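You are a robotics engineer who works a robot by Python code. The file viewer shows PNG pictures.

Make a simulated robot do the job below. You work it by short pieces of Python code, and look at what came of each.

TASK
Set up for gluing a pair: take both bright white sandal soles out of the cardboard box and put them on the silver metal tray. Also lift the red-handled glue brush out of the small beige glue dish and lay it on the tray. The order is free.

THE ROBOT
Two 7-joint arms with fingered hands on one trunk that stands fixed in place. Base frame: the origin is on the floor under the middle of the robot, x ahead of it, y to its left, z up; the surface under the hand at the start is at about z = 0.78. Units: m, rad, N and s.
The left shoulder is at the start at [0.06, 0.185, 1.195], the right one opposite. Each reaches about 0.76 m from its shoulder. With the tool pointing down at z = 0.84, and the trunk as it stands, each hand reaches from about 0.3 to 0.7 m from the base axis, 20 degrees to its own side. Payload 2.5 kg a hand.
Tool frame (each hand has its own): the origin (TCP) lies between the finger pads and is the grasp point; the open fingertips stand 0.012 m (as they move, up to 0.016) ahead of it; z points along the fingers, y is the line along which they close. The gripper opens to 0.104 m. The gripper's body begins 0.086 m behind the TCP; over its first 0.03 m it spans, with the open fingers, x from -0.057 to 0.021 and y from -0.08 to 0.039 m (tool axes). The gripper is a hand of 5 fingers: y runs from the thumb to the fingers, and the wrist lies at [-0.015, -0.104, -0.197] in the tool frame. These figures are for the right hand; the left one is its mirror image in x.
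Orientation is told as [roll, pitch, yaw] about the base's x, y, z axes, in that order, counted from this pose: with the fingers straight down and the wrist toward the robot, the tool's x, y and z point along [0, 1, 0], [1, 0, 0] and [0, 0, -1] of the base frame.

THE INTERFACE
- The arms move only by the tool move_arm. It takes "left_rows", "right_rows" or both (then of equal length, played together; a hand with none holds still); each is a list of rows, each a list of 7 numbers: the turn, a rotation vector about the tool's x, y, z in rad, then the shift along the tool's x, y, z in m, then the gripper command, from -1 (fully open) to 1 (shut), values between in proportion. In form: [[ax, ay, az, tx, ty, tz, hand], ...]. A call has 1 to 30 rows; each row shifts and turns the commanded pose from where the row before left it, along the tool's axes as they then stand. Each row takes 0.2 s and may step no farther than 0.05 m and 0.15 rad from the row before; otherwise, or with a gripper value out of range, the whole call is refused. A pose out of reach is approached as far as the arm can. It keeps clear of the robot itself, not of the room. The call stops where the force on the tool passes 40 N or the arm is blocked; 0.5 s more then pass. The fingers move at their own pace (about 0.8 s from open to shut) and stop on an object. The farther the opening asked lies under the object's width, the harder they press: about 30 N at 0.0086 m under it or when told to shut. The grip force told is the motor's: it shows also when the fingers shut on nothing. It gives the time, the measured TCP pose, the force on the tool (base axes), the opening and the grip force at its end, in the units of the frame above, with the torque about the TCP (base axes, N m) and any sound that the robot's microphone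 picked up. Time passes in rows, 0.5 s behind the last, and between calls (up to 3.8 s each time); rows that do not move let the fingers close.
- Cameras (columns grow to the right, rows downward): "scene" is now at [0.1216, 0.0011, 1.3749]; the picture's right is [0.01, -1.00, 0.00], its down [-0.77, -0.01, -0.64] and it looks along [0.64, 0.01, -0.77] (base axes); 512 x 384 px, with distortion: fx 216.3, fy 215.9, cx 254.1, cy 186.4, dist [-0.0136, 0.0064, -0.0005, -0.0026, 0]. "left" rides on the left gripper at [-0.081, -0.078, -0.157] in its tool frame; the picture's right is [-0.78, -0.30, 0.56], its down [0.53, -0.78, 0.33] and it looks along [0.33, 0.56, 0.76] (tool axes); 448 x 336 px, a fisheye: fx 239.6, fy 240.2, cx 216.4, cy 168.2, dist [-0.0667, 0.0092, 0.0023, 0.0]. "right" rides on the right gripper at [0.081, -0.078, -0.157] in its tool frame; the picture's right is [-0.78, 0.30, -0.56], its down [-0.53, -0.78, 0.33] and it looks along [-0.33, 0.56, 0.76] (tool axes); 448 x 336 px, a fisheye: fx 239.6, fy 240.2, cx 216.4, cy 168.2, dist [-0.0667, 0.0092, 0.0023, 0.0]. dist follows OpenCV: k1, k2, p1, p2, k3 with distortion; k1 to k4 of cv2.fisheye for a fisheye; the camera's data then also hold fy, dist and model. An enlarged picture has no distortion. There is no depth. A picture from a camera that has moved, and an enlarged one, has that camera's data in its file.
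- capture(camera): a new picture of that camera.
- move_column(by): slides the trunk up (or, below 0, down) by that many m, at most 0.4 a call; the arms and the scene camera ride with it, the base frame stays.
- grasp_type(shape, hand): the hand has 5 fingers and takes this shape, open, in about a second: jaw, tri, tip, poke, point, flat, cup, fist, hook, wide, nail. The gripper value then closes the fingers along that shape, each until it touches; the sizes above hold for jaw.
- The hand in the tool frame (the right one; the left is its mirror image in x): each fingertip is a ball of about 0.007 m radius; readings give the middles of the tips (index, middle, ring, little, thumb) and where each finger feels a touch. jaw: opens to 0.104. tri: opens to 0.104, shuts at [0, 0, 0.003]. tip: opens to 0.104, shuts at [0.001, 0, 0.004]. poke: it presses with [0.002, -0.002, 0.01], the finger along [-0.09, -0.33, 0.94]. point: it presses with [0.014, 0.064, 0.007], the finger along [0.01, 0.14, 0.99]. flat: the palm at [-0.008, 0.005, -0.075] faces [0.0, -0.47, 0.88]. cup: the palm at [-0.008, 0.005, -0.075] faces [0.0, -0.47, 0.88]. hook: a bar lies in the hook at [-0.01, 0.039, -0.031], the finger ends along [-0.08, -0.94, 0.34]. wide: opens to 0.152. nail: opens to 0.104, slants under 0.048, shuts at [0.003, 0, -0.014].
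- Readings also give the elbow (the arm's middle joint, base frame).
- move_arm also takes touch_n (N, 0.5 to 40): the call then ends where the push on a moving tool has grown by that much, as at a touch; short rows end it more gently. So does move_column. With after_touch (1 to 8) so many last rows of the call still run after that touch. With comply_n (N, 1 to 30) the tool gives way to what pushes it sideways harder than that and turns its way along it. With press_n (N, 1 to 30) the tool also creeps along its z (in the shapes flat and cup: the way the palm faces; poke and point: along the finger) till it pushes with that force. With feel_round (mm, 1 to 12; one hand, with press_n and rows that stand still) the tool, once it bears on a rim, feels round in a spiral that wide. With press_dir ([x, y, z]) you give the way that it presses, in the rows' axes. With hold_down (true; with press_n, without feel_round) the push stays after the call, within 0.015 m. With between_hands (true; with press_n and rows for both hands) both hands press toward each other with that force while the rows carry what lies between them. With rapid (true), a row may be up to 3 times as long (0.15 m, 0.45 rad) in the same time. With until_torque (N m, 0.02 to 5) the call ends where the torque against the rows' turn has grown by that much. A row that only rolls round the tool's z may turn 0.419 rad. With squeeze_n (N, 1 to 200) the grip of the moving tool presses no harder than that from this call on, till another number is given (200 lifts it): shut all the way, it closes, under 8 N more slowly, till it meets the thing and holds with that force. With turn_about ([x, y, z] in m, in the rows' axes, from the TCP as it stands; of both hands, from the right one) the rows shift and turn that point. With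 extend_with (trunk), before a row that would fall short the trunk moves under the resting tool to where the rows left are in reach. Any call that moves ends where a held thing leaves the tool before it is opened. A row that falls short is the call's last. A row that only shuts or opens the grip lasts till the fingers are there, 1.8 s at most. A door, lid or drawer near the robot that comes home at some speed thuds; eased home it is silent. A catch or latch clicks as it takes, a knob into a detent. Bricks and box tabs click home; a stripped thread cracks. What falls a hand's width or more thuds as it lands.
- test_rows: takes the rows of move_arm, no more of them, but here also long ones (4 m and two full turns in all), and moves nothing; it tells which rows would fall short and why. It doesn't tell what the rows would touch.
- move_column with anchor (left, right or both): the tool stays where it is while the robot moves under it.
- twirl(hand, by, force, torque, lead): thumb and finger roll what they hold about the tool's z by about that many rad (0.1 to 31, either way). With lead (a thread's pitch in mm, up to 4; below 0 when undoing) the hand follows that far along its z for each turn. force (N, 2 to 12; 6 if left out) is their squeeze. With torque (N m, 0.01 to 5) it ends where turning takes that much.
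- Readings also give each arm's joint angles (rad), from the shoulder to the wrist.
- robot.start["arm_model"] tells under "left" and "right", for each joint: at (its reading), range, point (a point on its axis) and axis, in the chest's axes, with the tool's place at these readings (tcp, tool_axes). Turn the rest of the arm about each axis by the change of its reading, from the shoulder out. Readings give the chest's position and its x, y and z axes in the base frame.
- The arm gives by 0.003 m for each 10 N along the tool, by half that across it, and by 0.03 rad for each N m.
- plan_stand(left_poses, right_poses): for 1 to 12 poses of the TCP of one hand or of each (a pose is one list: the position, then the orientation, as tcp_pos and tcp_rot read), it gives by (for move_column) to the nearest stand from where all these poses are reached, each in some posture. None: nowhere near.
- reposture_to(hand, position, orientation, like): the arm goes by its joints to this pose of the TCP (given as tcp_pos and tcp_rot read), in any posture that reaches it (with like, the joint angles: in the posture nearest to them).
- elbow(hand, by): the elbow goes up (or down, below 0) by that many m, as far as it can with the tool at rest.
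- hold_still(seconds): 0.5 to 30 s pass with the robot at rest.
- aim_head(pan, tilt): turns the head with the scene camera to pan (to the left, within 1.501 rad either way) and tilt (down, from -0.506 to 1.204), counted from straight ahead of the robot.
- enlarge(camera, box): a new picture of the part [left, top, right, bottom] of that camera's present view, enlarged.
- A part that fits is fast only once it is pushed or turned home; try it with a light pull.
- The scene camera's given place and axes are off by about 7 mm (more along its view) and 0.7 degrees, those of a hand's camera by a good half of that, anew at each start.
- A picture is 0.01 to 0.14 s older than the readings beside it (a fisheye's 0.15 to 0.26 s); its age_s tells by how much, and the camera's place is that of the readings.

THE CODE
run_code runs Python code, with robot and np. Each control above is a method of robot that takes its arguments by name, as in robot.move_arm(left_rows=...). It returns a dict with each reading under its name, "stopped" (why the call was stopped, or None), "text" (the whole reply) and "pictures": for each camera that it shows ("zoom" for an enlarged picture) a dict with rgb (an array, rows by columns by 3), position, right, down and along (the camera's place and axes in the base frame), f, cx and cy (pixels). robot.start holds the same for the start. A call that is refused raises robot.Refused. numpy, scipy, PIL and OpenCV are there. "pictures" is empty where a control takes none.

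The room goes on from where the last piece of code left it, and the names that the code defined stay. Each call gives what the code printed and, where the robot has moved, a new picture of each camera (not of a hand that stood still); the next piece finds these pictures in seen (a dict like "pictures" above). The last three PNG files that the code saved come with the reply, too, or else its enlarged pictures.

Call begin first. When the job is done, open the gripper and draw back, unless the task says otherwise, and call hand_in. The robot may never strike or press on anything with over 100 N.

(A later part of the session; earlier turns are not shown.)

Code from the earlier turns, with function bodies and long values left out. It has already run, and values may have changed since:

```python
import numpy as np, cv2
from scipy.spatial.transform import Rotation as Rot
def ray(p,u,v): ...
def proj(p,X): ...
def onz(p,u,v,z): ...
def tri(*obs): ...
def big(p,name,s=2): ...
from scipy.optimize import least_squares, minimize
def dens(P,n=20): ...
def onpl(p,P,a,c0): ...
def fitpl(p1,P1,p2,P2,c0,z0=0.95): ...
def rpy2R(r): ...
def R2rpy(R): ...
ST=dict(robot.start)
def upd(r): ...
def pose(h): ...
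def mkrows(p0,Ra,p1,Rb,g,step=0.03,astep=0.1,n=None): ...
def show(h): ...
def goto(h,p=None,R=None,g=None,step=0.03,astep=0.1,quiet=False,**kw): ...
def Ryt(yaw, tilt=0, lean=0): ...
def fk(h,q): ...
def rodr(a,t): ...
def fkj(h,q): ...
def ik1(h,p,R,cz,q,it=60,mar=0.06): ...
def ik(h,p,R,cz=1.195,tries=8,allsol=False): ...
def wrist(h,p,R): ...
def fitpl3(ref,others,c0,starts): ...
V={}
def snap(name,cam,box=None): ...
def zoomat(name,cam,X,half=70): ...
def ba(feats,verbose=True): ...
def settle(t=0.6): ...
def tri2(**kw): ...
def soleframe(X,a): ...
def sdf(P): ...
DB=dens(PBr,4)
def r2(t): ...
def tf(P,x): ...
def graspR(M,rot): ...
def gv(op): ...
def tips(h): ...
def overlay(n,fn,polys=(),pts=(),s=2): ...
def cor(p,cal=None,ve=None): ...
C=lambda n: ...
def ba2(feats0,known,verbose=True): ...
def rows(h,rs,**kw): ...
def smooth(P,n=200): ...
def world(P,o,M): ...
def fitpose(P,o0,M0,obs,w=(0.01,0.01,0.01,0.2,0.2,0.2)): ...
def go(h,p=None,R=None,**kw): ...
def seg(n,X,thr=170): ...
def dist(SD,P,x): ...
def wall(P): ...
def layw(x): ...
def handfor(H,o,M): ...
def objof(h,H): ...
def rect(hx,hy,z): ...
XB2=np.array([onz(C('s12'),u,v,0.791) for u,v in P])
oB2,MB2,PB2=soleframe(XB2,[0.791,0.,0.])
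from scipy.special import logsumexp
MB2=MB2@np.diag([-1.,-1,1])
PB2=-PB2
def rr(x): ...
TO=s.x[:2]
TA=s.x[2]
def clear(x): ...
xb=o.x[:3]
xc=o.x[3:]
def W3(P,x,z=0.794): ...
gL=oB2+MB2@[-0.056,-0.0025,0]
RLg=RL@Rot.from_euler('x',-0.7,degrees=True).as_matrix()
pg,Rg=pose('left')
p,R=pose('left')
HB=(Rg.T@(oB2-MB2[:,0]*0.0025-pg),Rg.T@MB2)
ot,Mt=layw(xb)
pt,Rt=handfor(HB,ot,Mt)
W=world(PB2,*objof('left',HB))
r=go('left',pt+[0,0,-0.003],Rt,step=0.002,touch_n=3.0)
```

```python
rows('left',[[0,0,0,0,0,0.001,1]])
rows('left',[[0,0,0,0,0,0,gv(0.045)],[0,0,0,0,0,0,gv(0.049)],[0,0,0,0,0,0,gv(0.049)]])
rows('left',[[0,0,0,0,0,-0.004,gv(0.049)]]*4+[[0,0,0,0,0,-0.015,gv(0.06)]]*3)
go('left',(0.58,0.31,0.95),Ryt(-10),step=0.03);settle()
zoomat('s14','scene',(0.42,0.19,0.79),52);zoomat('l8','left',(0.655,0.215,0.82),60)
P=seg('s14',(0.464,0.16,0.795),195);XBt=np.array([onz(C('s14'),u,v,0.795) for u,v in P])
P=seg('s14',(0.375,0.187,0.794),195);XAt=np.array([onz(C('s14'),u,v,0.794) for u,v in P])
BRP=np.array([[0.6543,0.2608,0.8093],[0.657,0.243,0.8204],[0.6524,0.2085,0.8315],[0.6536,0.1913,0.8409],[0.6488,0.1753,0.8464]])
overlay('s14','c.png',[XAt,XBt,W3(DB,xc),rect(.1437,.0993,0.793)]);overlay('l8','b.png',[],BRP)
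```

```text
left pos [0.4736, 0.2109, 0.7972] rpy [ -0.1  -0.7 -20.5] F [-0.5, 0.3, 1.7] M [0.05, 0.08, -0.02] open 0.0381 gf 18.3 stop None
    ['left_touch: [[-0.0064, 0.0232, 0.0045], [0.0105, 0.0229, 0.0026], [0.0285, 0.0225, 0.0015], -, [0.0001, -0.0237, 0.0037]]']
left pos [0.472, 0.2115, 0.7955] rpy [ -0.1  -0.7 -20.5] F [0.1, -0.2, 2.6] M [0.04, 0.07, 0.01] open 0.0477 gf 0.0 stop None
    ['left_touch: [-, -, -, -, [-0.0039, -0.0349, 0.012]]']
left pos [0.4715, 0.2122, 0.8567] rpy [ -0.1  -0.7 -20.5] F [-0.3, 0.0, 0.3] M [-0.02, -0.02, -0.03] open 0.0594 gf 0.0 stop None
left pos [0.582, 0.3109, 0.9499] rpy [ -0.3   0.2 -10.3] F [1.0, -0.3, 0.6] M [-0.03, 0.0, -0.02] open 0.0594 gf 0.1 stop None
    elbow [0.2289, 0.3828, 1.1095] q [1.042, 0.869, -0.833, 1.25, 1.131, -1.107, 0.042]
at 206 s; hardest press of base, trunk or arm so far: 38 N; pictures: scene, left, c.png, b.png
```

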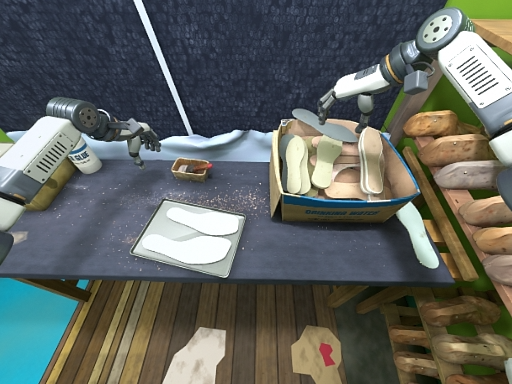

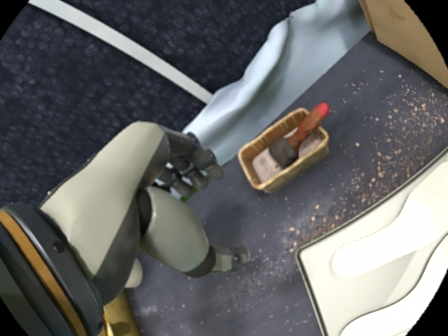

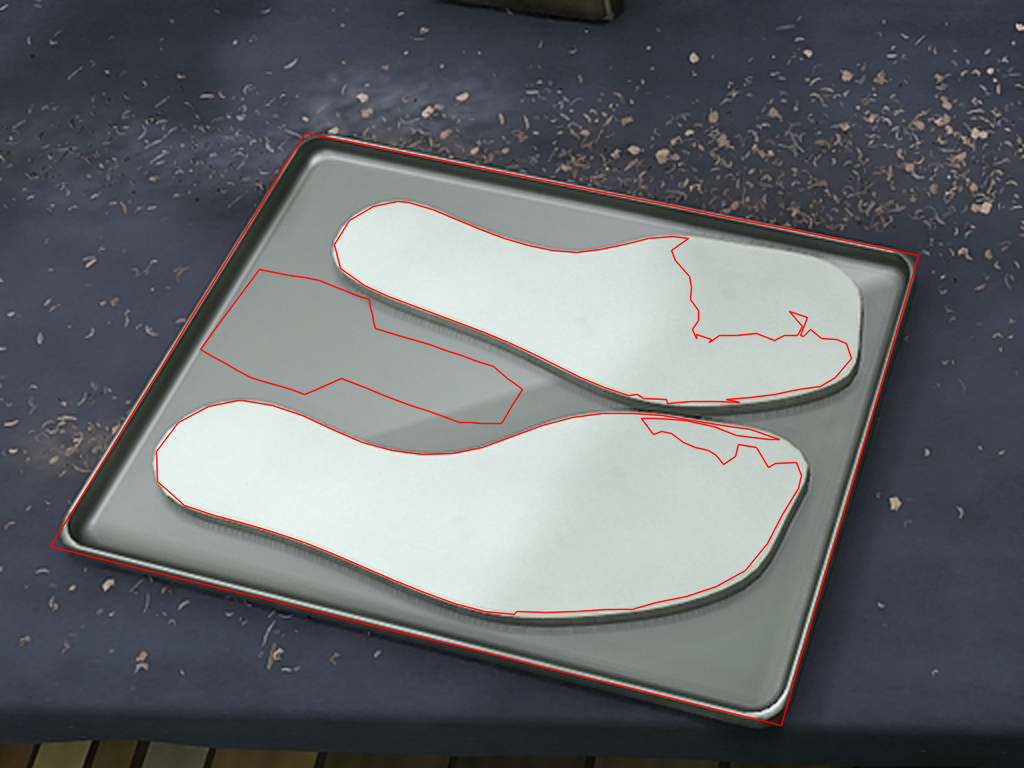

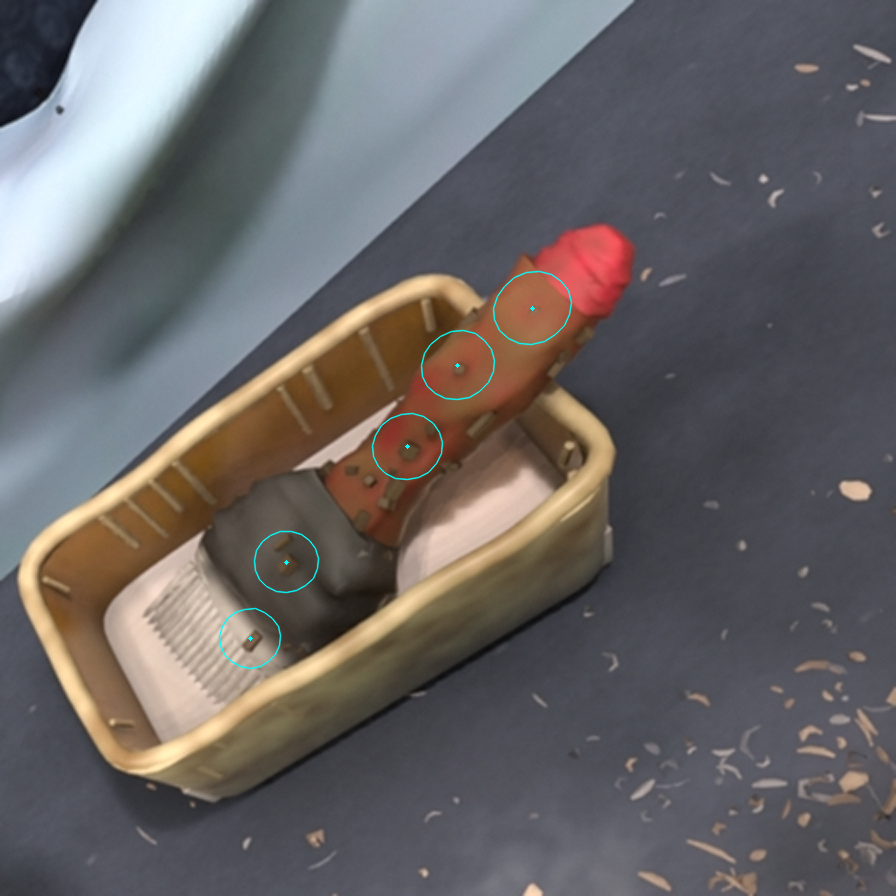

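```python
tipP=np.array([0.6468,0.1580,0.8485]);endP=np.array([0.6673,0.2768,0.7990])
bx=(endP-tipP);print('len',np.linalg.norm(bx));bx/=np.linalg.norm(bx);by=np.cross([0,0,1],bx);by/=np.linalg.norm(by);bz=np.cross(bx,by)
MBr=np.array([bx,by,bz]).T;oBr=(tipP+endP)/2
def onplane(n,pts,o,nrm):
    out=[]
    for u,v in pts:
        a,d=ray(C(n),u/2-.25,v/2-.25);out.append(a+d*((o-a)@nrm)/(d@nrm))
    return np.array(out)
s3=[(575,111),(603,125),(606,165),(595,200),(580,215),(550,265),(520,320),(470,365),(435,405),(422,460),(430,500),(420,540),(395,570),(365,605),(335,630),(290,683),(157,585),(195,520),(203,490),(220,460),(260,425),(325,400),(365,360),(395,310),(415,265),(455,215),(490,155),(520,130),(550,115)]
s2=[(703,222),(695,258),(665,287),(625,305),(575,343),(520,358),(470,380),(443,415),(432,455),(405,490),(360,515),(320,525),(285,520),(240,538),(184,375),(235,347),(248,320),(275,298),(320,293),(375,293),(410,302),(455,275),(490,245),(540,217),(585,190),(640,178),(680,188)]
Q3=(onplane('l3',s3,oBr,bz)-oBr)@MBr;Q2=(onplane('l2',s2,oBr,bz)-oBr)@MBr
print(np.round(Q2[:,:2]*1000).astype(int).tolist());print(np.round(Q3[:,:2]*1000).astype(int).tolist())
print('marks',(BRP-oBr)@MBr)
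print('rim corners',tri2(l2=(525,130),l3=(385,190),l8=(435,285),l1=(515,160)),tri2(l2=(630,452),l3=(622,345),l8=(598,450),l1=(685,440)),tri2(l2=(55,305),l3=(33,555),l8=(33,565)),tri2(l2=(110,608),l3=(205,757),l8=(135,760)),sep='\n')
P=seg('s14',(0.464,0.16,0.795),180);XBt=np.array([onz(C('s14'),u,v,0.795) for u,v in P])
P=seg('s14',(0.375,0.187,0.794),180);XAt=np.array([onz(C('s14'),u,v,0.794) for u,v in P])
LA=(XAt[:,:2]-TO)@r2(TA);LB=(XBt[:,:2]-TO)@r2(TA);SA_=sdf(LA);SB_=sdf(LB);Z=np.zeros(3)
PBr2=Q2[:,:2];DB2=dens(PBr2,3)
def clear(x):
    c=tf(DB2,x);return np.r_[wall(c),dist(SA_,c,Z),dist(SB_,c,Z)]
o=minimize(lambda x:logsumexp(-clear(x)/0.001),xc,method='Nelder-Mead',options=dict(initial_simplex=xc+np.vstack([Z,np.diag([.004,.004,.05])])));xc2=o.x;print(xc2,clear(xc2).min())
overlay('s14','c.png',[XAt,XBt,W3(DB2,xc2),rect(.1437,.0993,0.793)])
```

```text
len 0.1303224462631054
[[-70, 2], [-66, 7], [-59, 9], [-50, 9], [-37, 12], [-24, 10], [-12, 9], [-3, 13], [2, 19], [11, 23], [25, 24], [37, 23], [47, 19], [62, 19], [70, -19], [51, -19], [45, -23], [35, -24], [22, -20], [6, -14], [-2, -9], [-15, -10], [-25, -12], [-38, -12], [-49, -12], [-61, -10], [-68, -5]]
[[-67, -4], [-68, 3], [-62, 8], [-56, 10], [-52, 10], [-42, 11], [-30, 13], [-17, 10], [-7, 9], [4, 14], [9, 20], [17, 24], [25, 24], [35, 23], [44, 21], [61, 21], [69, -19], [50, -21], [43, -23], [35, -24], [22, -21], [8, -11], [-4, -9], [-17, -10], [-26, -12], [-39, -11], [-52, -13], [-59, -11], [-64, -7]]
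marks [[ 0.0446  0.0101  0.0027]
 [ 0.0246  0.0044  0.0065]
 [-0.0118  0.0031  0.0035]
 [-0.0308 -0.001   0.0059]
 [-0.0483  0.001   0.0047]]
rim corners
(array([0.6841, 0.1779, 0.8256]), [0.0006, 0.0009, 0.0011, 0.0004])
(array([0.6212, 0.1862, 0.8346]), [0.0011, 0.0012, 0.0007, 0.0006])
(array([0.704 , 0.2886, 0.8229]), [0.0013, 0.0009, 0.0009])
(array([0.6405, 0.2975, 0.8259]), [0.0006, 0.0008, 0.0004])
[-0.0644  0.002   3.048 ] 0.007148319558176991
at 206 s; hardest press of base, trunk or arm so far: 38 N; pictures: c.png
```

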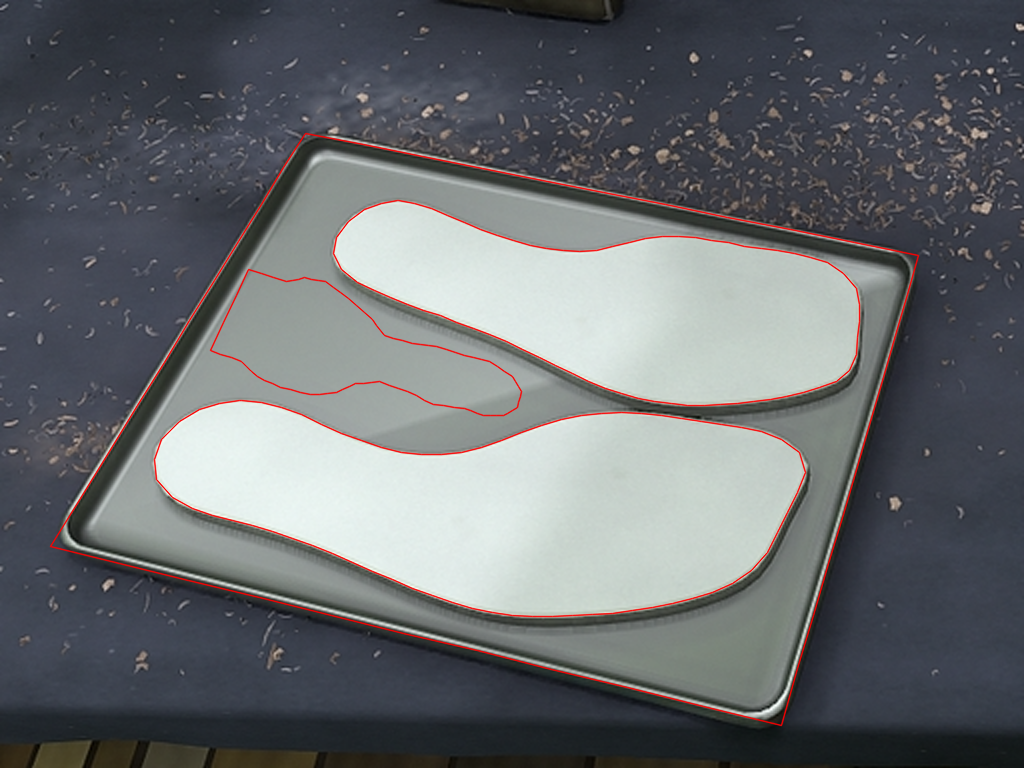

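```python
# left hand: tool x along brush x (toward bristles), tool z = -brush z
RBr=np.array([bx,-by,-bz]).T;print(np.linalg.det(RBr),np.degrees(R2rpy(RBr)))
gBr=oBr+MBr@[-0.037,-0.0005,0.0045];print(gBr,wrist('left',gBr,RBr))
for cz in (1.195,1.15,1.1,1.05): print(cz,ik1('left',gBr,RBr,cz,ST['left_joint angles']),ik1('left',gBr+[0,0,0.07],RBr,cz,ST['left_joint angles'])[0])
print(robot.plan_stand(left_poses=[[*map(float,gBr),*map(float,R2rpy(RBr))]])['text'])
print(ST['chest position'])
```

```text
0.9999999999999999 [-22.323    0.      -9.7905]
[0.652  0.1853 0.842 ] [0.5646 0.2904 1.0185]
1.195 (0.009464920844571921, array([ 1.1719,  0.2383, -0.7061,  0.1506,  1.4534, -0.8129, -0.5338])) 0.00018155118124147488
1.15 (0.00019734092301508475, array([ 1.2408,  0.2656, -0.724 ,  0.2008,  1.4081, -0.9184, -0.4401])) 8.278229816199575e-05
1.1 (0.00014660887102702338, array([ 1.2159,  0.3942, -0.7652,  0.543 ,  1.3303, -1.0211, -0.1713])) 0.0001833048958072935
1.05 (0.00019776060188253278, array([ 1.2812,  0.4327, -0.7703,  0.638 ,  1.3017, -1.116 , -0.0684])) 6.549941886667788e-05
by: None
[-0.0011, -0.0009, 1.1919]
at 206 s; hardest press of base, trunk or arm so far: 38 N; pictures: scene
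```

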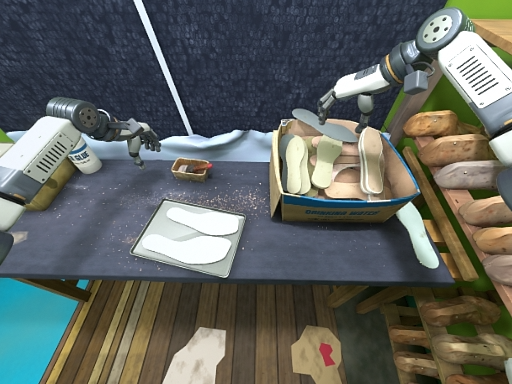

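```python
p,R=pose('left')
for lean in (0,-5,-8):
    Rg_=RBr@Rot.from_euler('x',lean,degrees=True).as_matrix()
    w=wrist('left',gBr,Rg_);print(lean,w,[round(float(np.linalg.norm(w-[0.06,0.185,cz])),3) for cz in (1.192,1.1)])
    rs=mkrows(p,R,gBr+[0,0,0.08],Rg_,0,n=3)+mkrows(gBr+[0,0,0.08],Rg_,gBr,Rg_,0,n=3)
    print(robot.test_rows(left_rows=rs)['text'])
    print(robot.plan_stand(left_poses=[[*map(float,gBr),*map(float,R2rpy(Rg_))]])['text'])
```

```text
0 [0.5646 0.2904 1.0185] [0.544, 0.522]
left hand would fall short: row 5, 6 (row 5: the arm is stretched; short by 0.008 m and 0.0 rad; the last pose is in reach with the trunk moved by -0.05 m; with extend_with the robot looks for a place from which the rows are in reach)
left fingertips at the last pose, as now bent (base frame): [[0.687, 0.172, 0.84], [0.69, 0.188, 0.835], [0.694, 0.204, 0.831], [0.698, 0.221, 0.837], [0.614, 0.19, 0.839]]
by: None
-5 [0.5474 0.2895 1.0094] [0.531, 0.507]
every row is in reach
left fingertips at the last pose, as now bent (base frame): [[0.688, 0.173, 0.843], [0.69, 0.189, 0.838], [0.694, 0.205, 0.834], [0.698, 0.223, 0.84], [0.614, 0.189, 0.836]]
by: -0.2
-8 [0.5375 0.2887 1.0033] [0.524, 0.498]
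every row is in reach
left fingertips at the last pose, as now bent (base frame): [[0.688, 0.174, 0.845], [0.69, 0.19, 0.84], [0.694, 0.206, 0.836], [0.697, 0.223, 0.842], [0.615, 0.188, 0.834]]
by: -0.2
at 206 s; hardest press of base, trunk or arm so far: 38 N; pictures: scene
```

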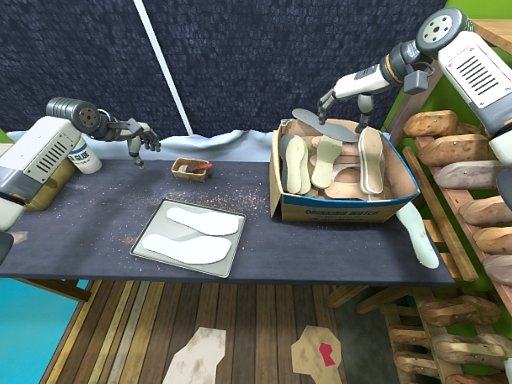

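```python
r=upd(robot.move_column(by=-0.09,anchor='both'));print(r['stopped'],ST['chest position'],ST['right_elbow'],ST['left_elbow']);show('right');show('left')
RG=RBr@Rot.from_euler('x',-4,degrees=True).as_matrix()
go('left',gBr-RG[:,2]*0.075,RG,g=gv(0.038),step=0.02)
go('left',gBr-RG[:,2]*0.03,RG,step=0.012);settle();show('left');print(ST['left_fingertips'])
BW=world(PBr2,oBr,MBr)
zoomat('l9','left',gBr+[0,0.01,0.005],75);zoomat('s16','scene',gBr+[0,0.02,0.0],24)
overlay('l9','a.png',[BW],tips('left'));overlay('s16','b.png',[BW],tips('left'))
```

```text
the arm was blocked (trunk on something outside, right, 1.25 m up); the commanded pose is now the measured one [-0.0002, 0.0002, 1.1424] [0.291, -0.3225, 1.1813] [0.2376, 0.3826, 1.0835]
right pos [0.5795, -0.2003, 1.0848] rpy [-6.4  0.3 63.8] F [1.0, 0.5, 0.0] M [-0.01, -0.01, 0.01] open 0.0697 gf 0.1 stop the arm was blocked (trunk on something outside, right, 1.25 m up); the commanded pose is now the measured one
left pos [0.5805, 0.3084, 0.9635] rpy [ -0.3   0.2 -10.3] F [-0.3, -0.8, -0.2] M [0.0, -0.02, -0.02] open 0.0594 gf 0.0 stop the arm was blocked (trunk on something outside, right, 1.25 m up); the commanded pose is now the measured one
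left pos [0.6512, 0.2155, 0.9109] rpy [-22.5  -3.6  -8. ] F [0.4, 0.7, 0.1] M [0.01, 0.02, 0.02] open 0.0381 gf 0.1 stop None
    elbow [0.2877, 0.3053, 1.0626] q [1.183, 0.506, -0.724, 0.695, 1.333, -1.031, -0.129]
left pos [0.6528, 0.1977, 0.8683] rpy [-22.2  -3.8  -8.4] F [0.6, 0.0, 0.2] M [0.0, -0.02, 0.01] open 0.0381 gf 0.2 stop None
    elbow [0.2897, 0.2919, 1.046] q [1.117, 0.452, -0.719, 0.656, 1.323, -0.942, -0.171]
left pos [0.6528, 0.1978, 0.8684] rpy [-22.2  -3.8  -8.4] F [0.7, 0.0, 0.1] M [0.03, -0.02, -0.02] open 0.0381 gf 0.1 stop None
[[-0.0056, 0.0257, 0.0039], [0.0107, 0.0261, 0.0045], [0.0285, 0.0265, 0.0001], [0.042, 0.0271, -0.0128], [-0.0007, -0.027, 0.0034]]
at 212 s; hardest press of base, trunk or arm so far: 38 N; pictures: scene, right, left, a.png, b.png
```

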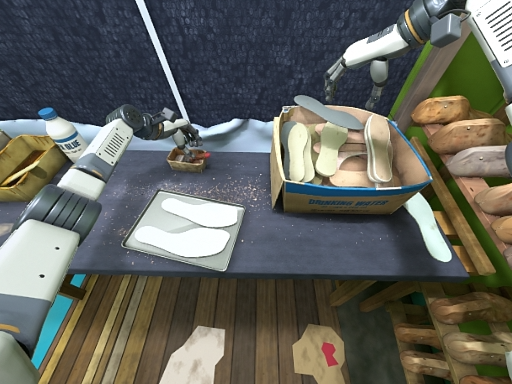

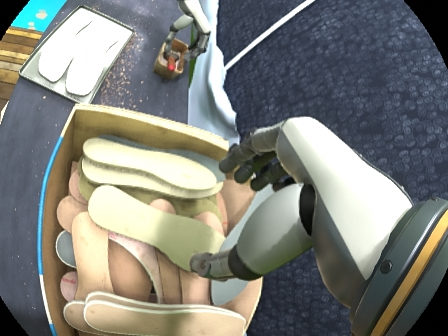

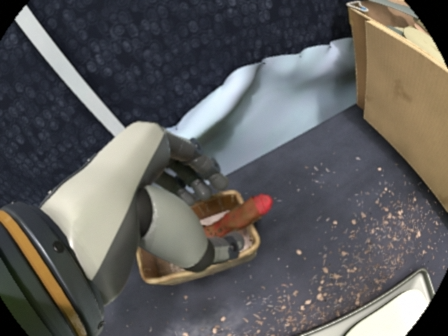

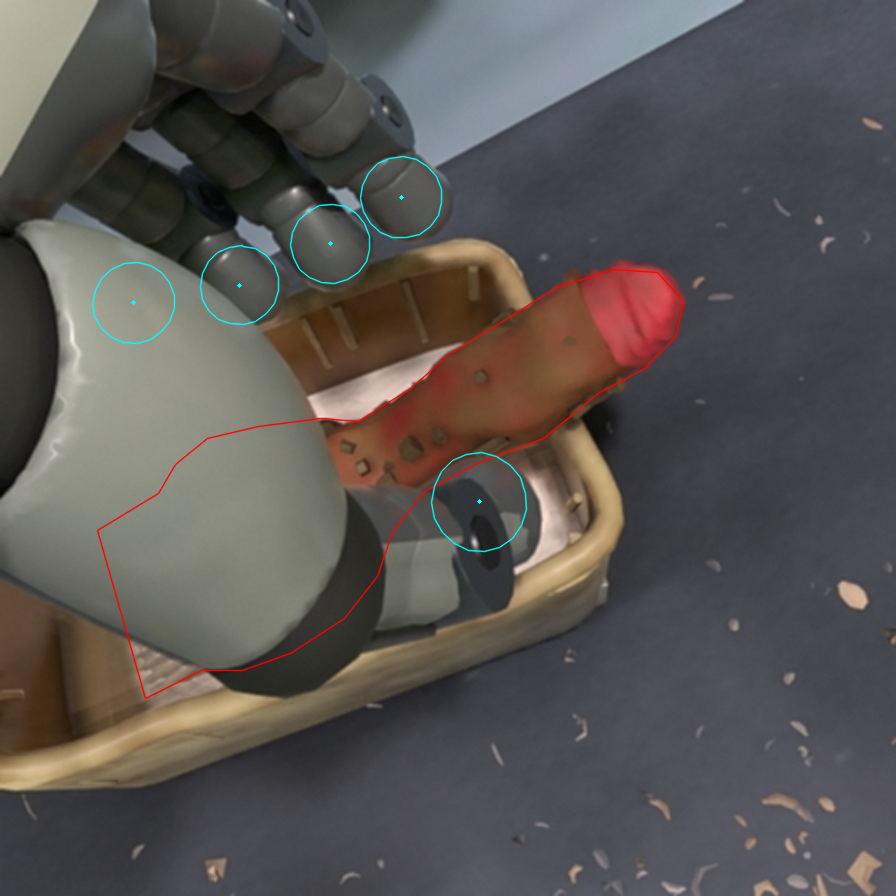

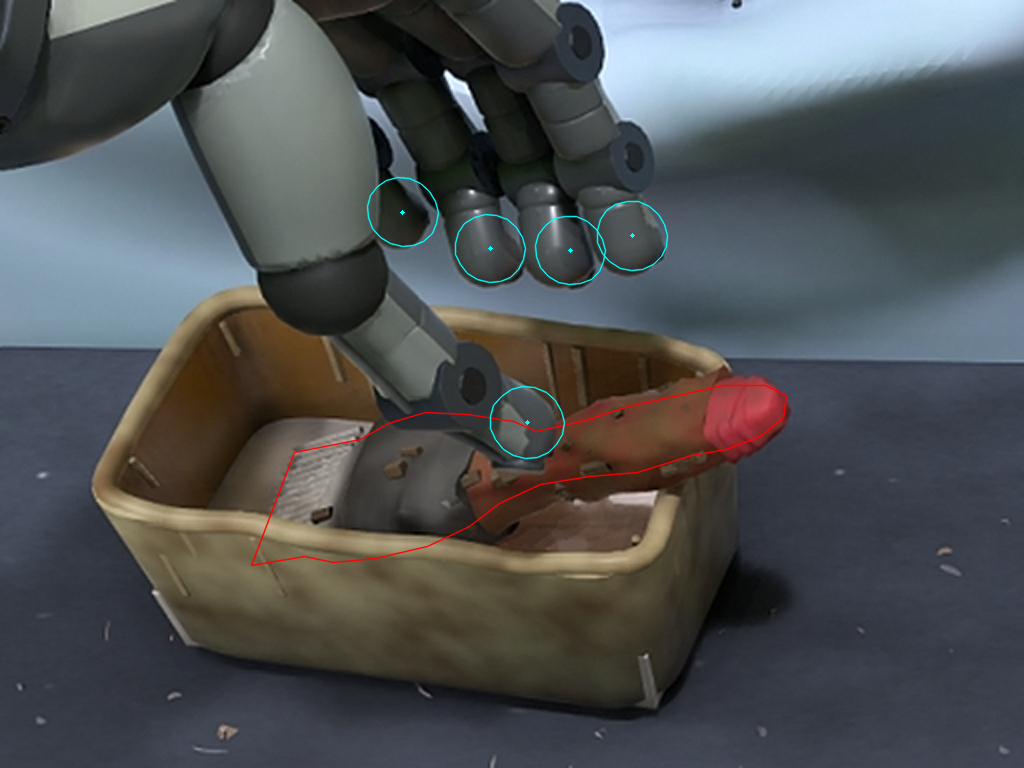

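```python
print([l for l in ST['text'].split('\n') if not l.startswith(('left_','right_'))])
r=upd(robot.move_column(by=0.015));print(r['stopped'],ST['chest position']);show('left')
upd(robot.aim_head(pan=-1.0,tilt=0.6));settle();snap('s10b','scene');big(V['s10b'],'a.png')
upd(robot.aim_head(pan=-1.5,tilt=0.45));settle();snap('s11b','scene');big(V['s11b'],'b.png')
upd(robot.aim_head(pan=0.014,tilt=0.881));r=settle()
print([l for l in ST['text'].split('\n') if not l.startswith(('left_','right_'))])
```

```text
['clock: 211.6', 'trunk travel left (down, up): [-0.537, 0.403]', 'chest position: [-0.0003, 0.0001, 1.1426]', 'chest axes: [[1.0, 0.0, 0.0], [0.0, 1.0, 0.0], [0.0, 0.0, 1.0]]', 'head pan, tilt: [0.014, 0.883]', 'hardest press of base, trunk or arm so far: 38 N', 'stops so far: 3']
None [-0.0006, 0.0002, 1.154]
left pos [0.6505, 0.1978, 0.8839] rpy [-22.2  -3.8  -8.4] F [0.8, 0.3, 0.3] M [0.02, 0.01, -0.01] open 0.0381 gf 0.1 stop None
['clock: 219.4', 'trunk travel left (down, up): [-0.552, 0.388]', 'chest position: [-0.0005, 0.0002, 1.1541]', 'chest axes: [[1.0, 0.0, 0.0], [0.0, 1.0, 0.0], [0.0, 0.0, 1.0]]', 'head pan, tilt: [0.012, 0.88]', 'hardest press of base, trunk or arm so far: 38 N', 'stops so far: 3']
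at 219 s; hardest press of base, trunk or arm so far: 38 N; pictures: scene, right, left, a.png, b.png
```

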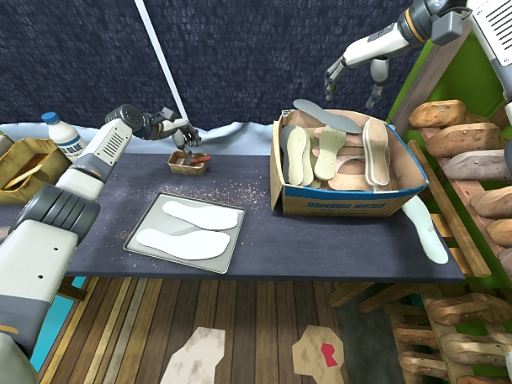

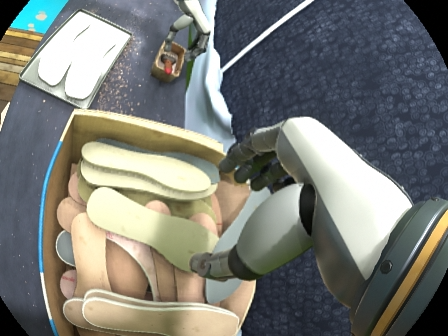

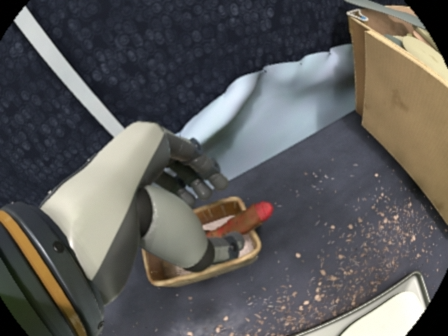

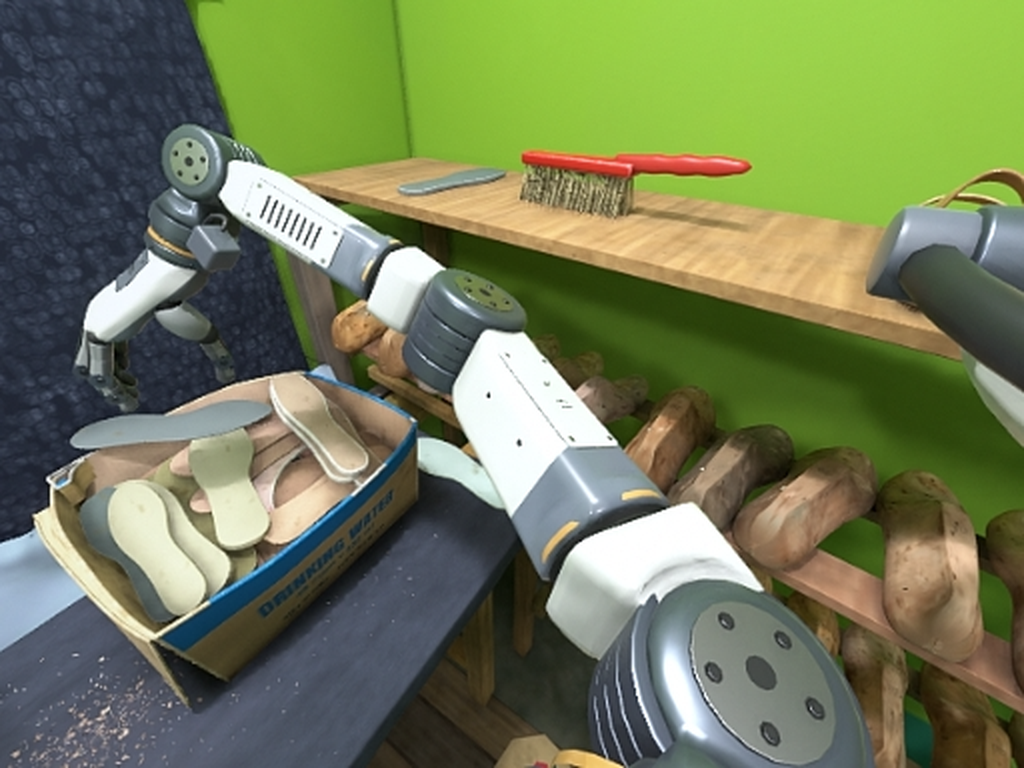

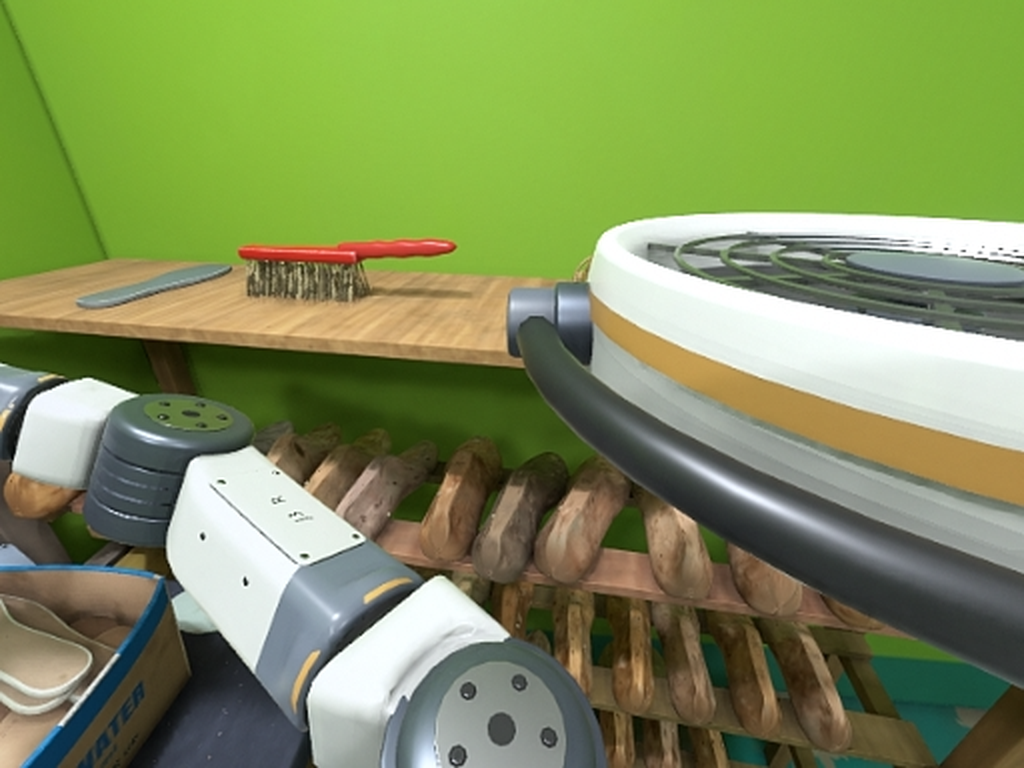

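```python
r=upd(robot.move_column(by=0.018));print(r['stopped'],ST['chest position']);assert not r['stopped']
RG=RBr@Rot.from_euler('x',-6,degrees=True).as_matrix()
gBr=oBr+MBr@[-0.038,-0.0005,0.003]
go('left',gBr-RG[:,2]*0.03,RG,g=gv(0.035),step=0.012)
go('left',gBr-RG[:,2]*0.014,RG,step=0.006);settle();show('left')
print((tips('left')-oBr)@MBr)
zoomat('l9','left',gBr+[0,0.01,0.005],70);zoomat('s16','scene',gBr+[0,0.02,0.0],24)
overlay('l9','a.png',[BW],tips('left'));overlay('s16','b.png',[BW],tips('left'))
```

```text
None [0.0013, -0.0009, 1.1738]
left pos [0.6496, 0.1961, 0.8692] rpy [-22.5  -5.6  -7.6] F [0.0, 0.4, 0.1] M [-0.01, 0.0, 0.0] open 0.0337 gf 0.1 stop None
    elbow [0.2824, 0.2917, 1.0609] q [1.042, 0.456, -0.721, 0.67, 1.356, -0.845, -0.208]
left pos [0.652, 0.1896, 0.8561] rpy [-22.4  -5.7  -7.7] F [-0.7, 0.4, 0.3] M [0.02, 0.01, 0.0] open 0.0351 gf 0.1 stop None
    elbow [0.2854, 0.2809, 1.0581] q [1.038, 0.412, -0.714, 0.602, 1.363, -0.813, -0.258]
left pos [0.652, 0.1896, 0.8559] rpy [-22.4  -5.7  -7.7] F [0.4, -0.6, 0.0] M [0.0, -0.01, -0.01] open 0.0351 gf 0.0 stop None
[[-0.0443 -0.0244  0.018 ]
 [-0.0273 -0.025   0.0174]
 [-0.0109 -0.0249  0.0215]
 [ 0.0045 -0.0256  0.0345]
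 [-0.038   0.0253  0.0135]]
at 223 s; hardest press of base, trunk or arm so far: 38 N; pictures: scene, right, left, a.png, b.png
```

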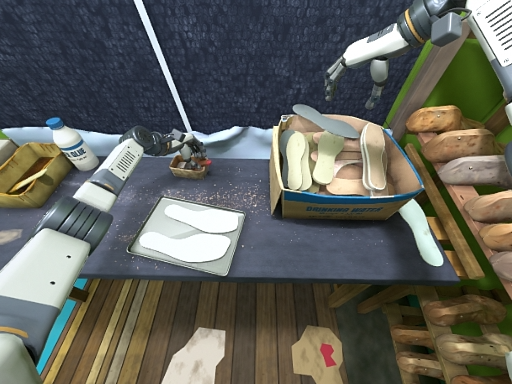

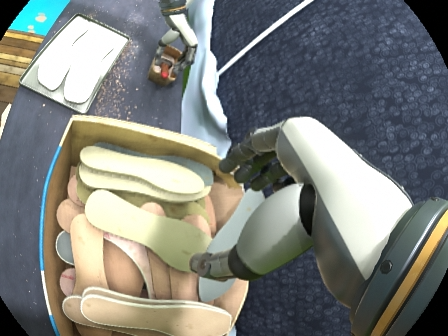

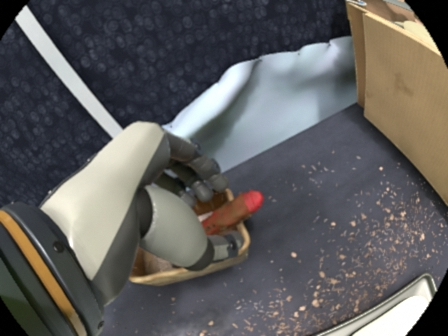

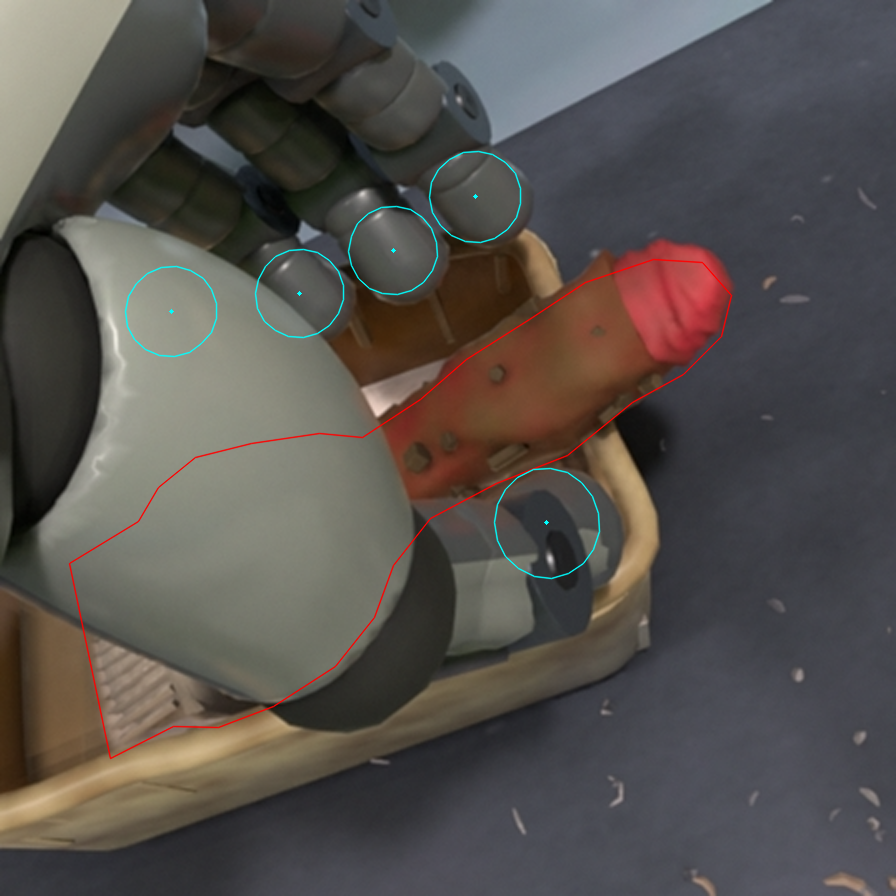

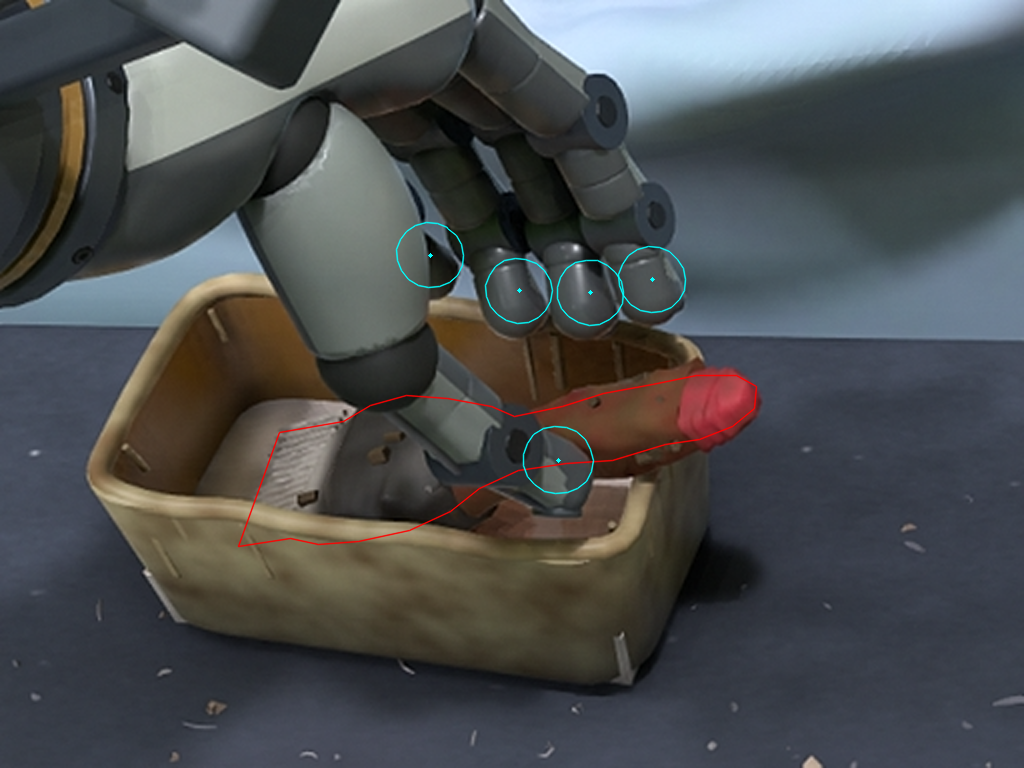

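```python
gB3=gBr-MBr[:,1]*0.0015
r=go('left',gB3+RG[:,2]*0.000,RG,step=0.002,touch_n=1.5)
print([l for l in r['text'].split('\n') if 'touch' in l]);settle();show('left');print([l for l in ST['text'].split('\n') if 'touch' in l])
print((tips('left')-oBr)@MBr,ST['chest position'])
zoomat('l9','left',gBr+[0,0.01,0.005],70);zoomat('s16','scene',gBr+[0,0.02,0.0],24);zoomat('r16','right',gBr+[0,0.02,0.0],28)
overlay('l9','a.png',[BW]);overlay('s16','b.png',[BW]);overlay('r16','c.png',[])
```

```text
left pos [0.6531, 0.1835, 0.8429] rpy [-22.5  -5.4  -7.7] F [0.5, -0.6, -0.2] M [0.02, -0.01, -0.02] open 0.0352 gf 0.1 stop stopped in row 9 (left hand): the force on the tool changed by as much as was asked; the commanded pose now lies on the row's line, as far along as the tool got
    elbow [0.2895, 0.2708, 1.0572] q [1.045, 0.372, -0.702, 0.527, 1.374, -0.794, -0.309]
[]
left pos [0.6531, 0.1832, 0.843] rpy [-22.5  -5.5  -7.6] F [-0.3, -0.5, -0.5] M [0.01, -0.03, 0.0] open 0.0352 gf 0.0 stop None
[]
[[-0.045  -0.0266  0.0037]
 [-0.028  -0.0271  0.003 ]
 [-0.0116 -0.027   0.0071]
 [ 0.0038 -0.0277  0.0201]
 [-0.0388  0.0232 -0.0007]] [0.0012, -0.0009, 1.1737]
at 226 s; hardest press of base, trunk or arm so far: 38 N; pictures: scene, left, a.png, b.png, c.png
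```

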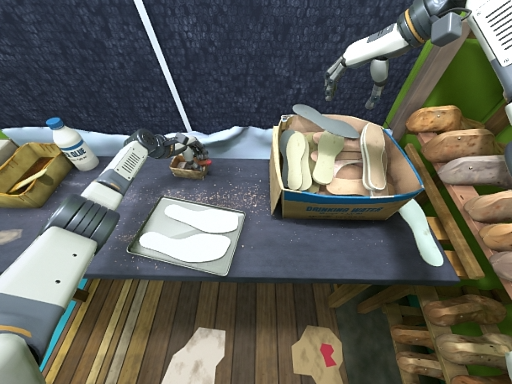

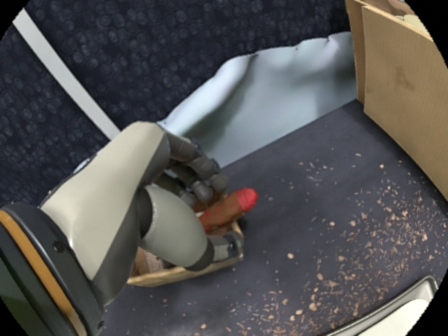

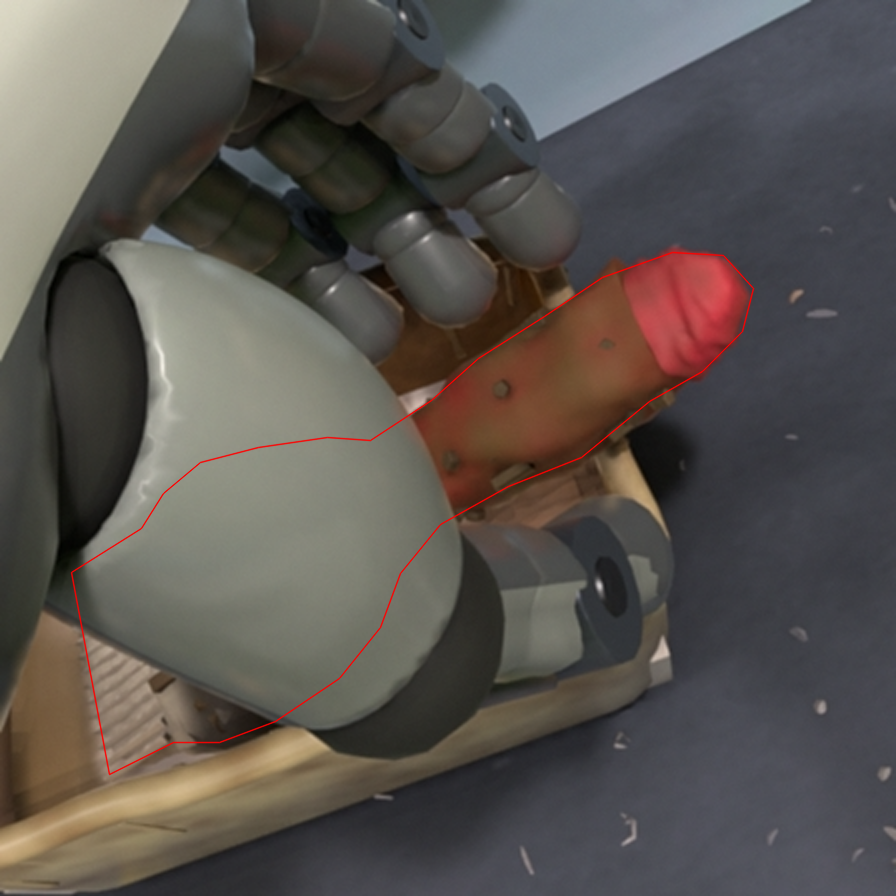

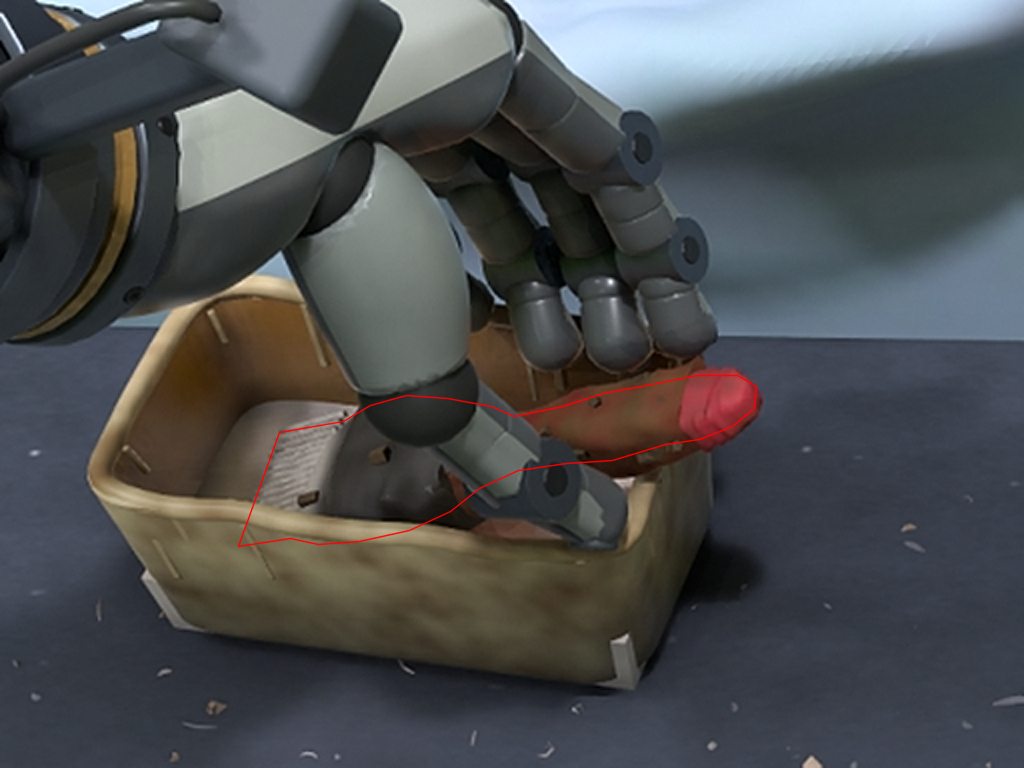

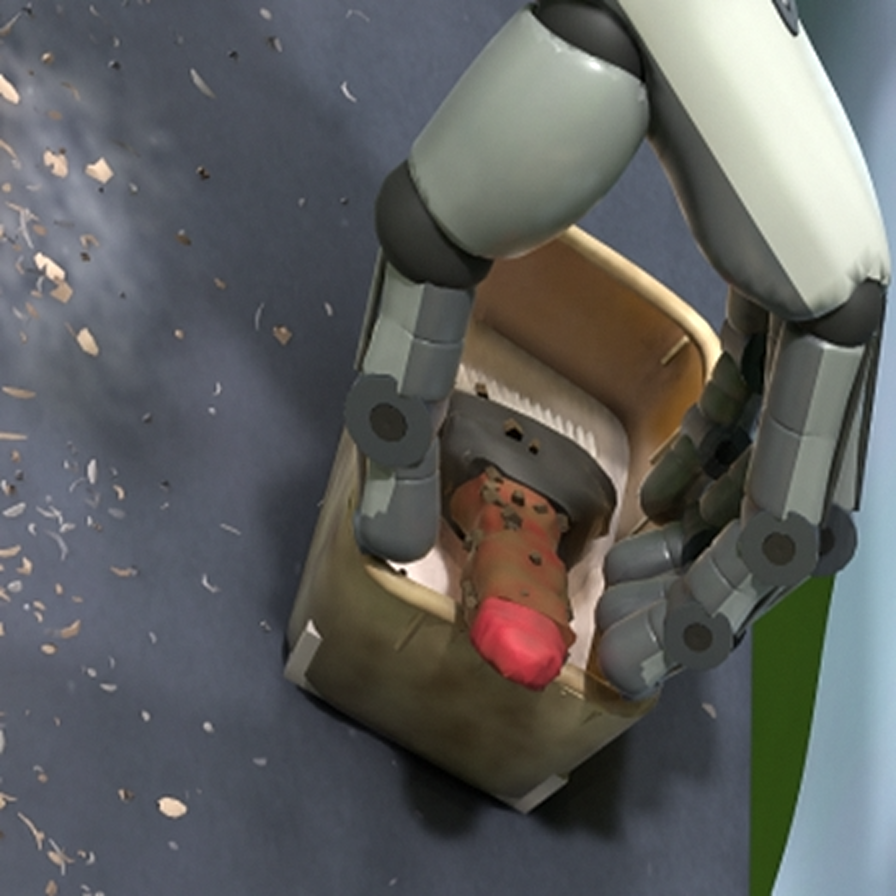

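```python
rows('left',[[0,0,0,0,0,0,gv(0.03)],[0,0,0,0,0,0,1],[0,0,0,0,0,0,1]],squeeze_n=5)
rows('left',[[0,0,0,0,0,0,1]]*2,squeeze_n=10)
rows('left',[[0,0,0,0,0,0,1]]*2,squeeze_n=15)
settle();pg,Rg=pose('left');print((tips('left')-oBr)@MBr)
zoomat('l9','left',gBr+[0,0.01,0.005],70);zoomat('s16','scene',gBr+[0,0.02,0.0],24);zoomat('r16','right',gBr+[0,0.02,0.0],28)
overlay('l9','a.png',[BW]);overlay('s16','b.png',[BW]);overlay('r16','c.png',[])
```

```text
left pos [0.6521, 0.183, 0.8439] rpy [-22.5  -5.5  -7.7] F [0.0, -0.4, 2.1] M [0.02, 0.0, -0.04] open 0.0163 gf 5.5 stop None
    ['left_touch: [[-0.0061, 0.0094, 0.0048], [0.0108, 0.0086, 0.0061], [0.0264, 0.0064, 0.0037], -, [-0.001, -0.0111, 0.0059]]']
left pos [0.652, 0.1834, 0.8441] rpy [-22.6  -5.6  -7.7] F [0.5, 0.9, 1.9] M [0.0, 0.02, -0.06] open 0.0155 gf 9.3 stop None
    ['left_touch: [[-0.0065, 0.0099, 0.0048], [0.0105, 0.0087, 0.0051], [0.0273, 0.007, 0.0032], -, [-0.0015, -0.0109, 0.006]]']
left pos [0.6535, 0.1848, 0.8452] rpy [-22.4  -5.4  -7.7] F [-0.1, 1.7, 3.2] M [0.06, 0.0, -0.05] open 0.0148 gf 15.1 stop None
    ['left_touch: [[-0.0069, 0.0086, 0.0055], [0.0103, 0.0089, 0.0055], [0.0281, 0.0074, 0.005], -, [-0.0002, -0.0097, 0.0053]]']
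[[-0.0449 -0.0169  0.0048]
 [-0.0281 -0.0161  0.005 ]
 [-0.0112 -0.0137  0.0085]
 [ 0.0044 -0.0109  0.0205]
 [-0.0388  0.0128  0.0028]]
at 230 s; hardest press of base, trunk or arm so far: 38 N; pictures: scene, left, a.png, b.png, c.png
```

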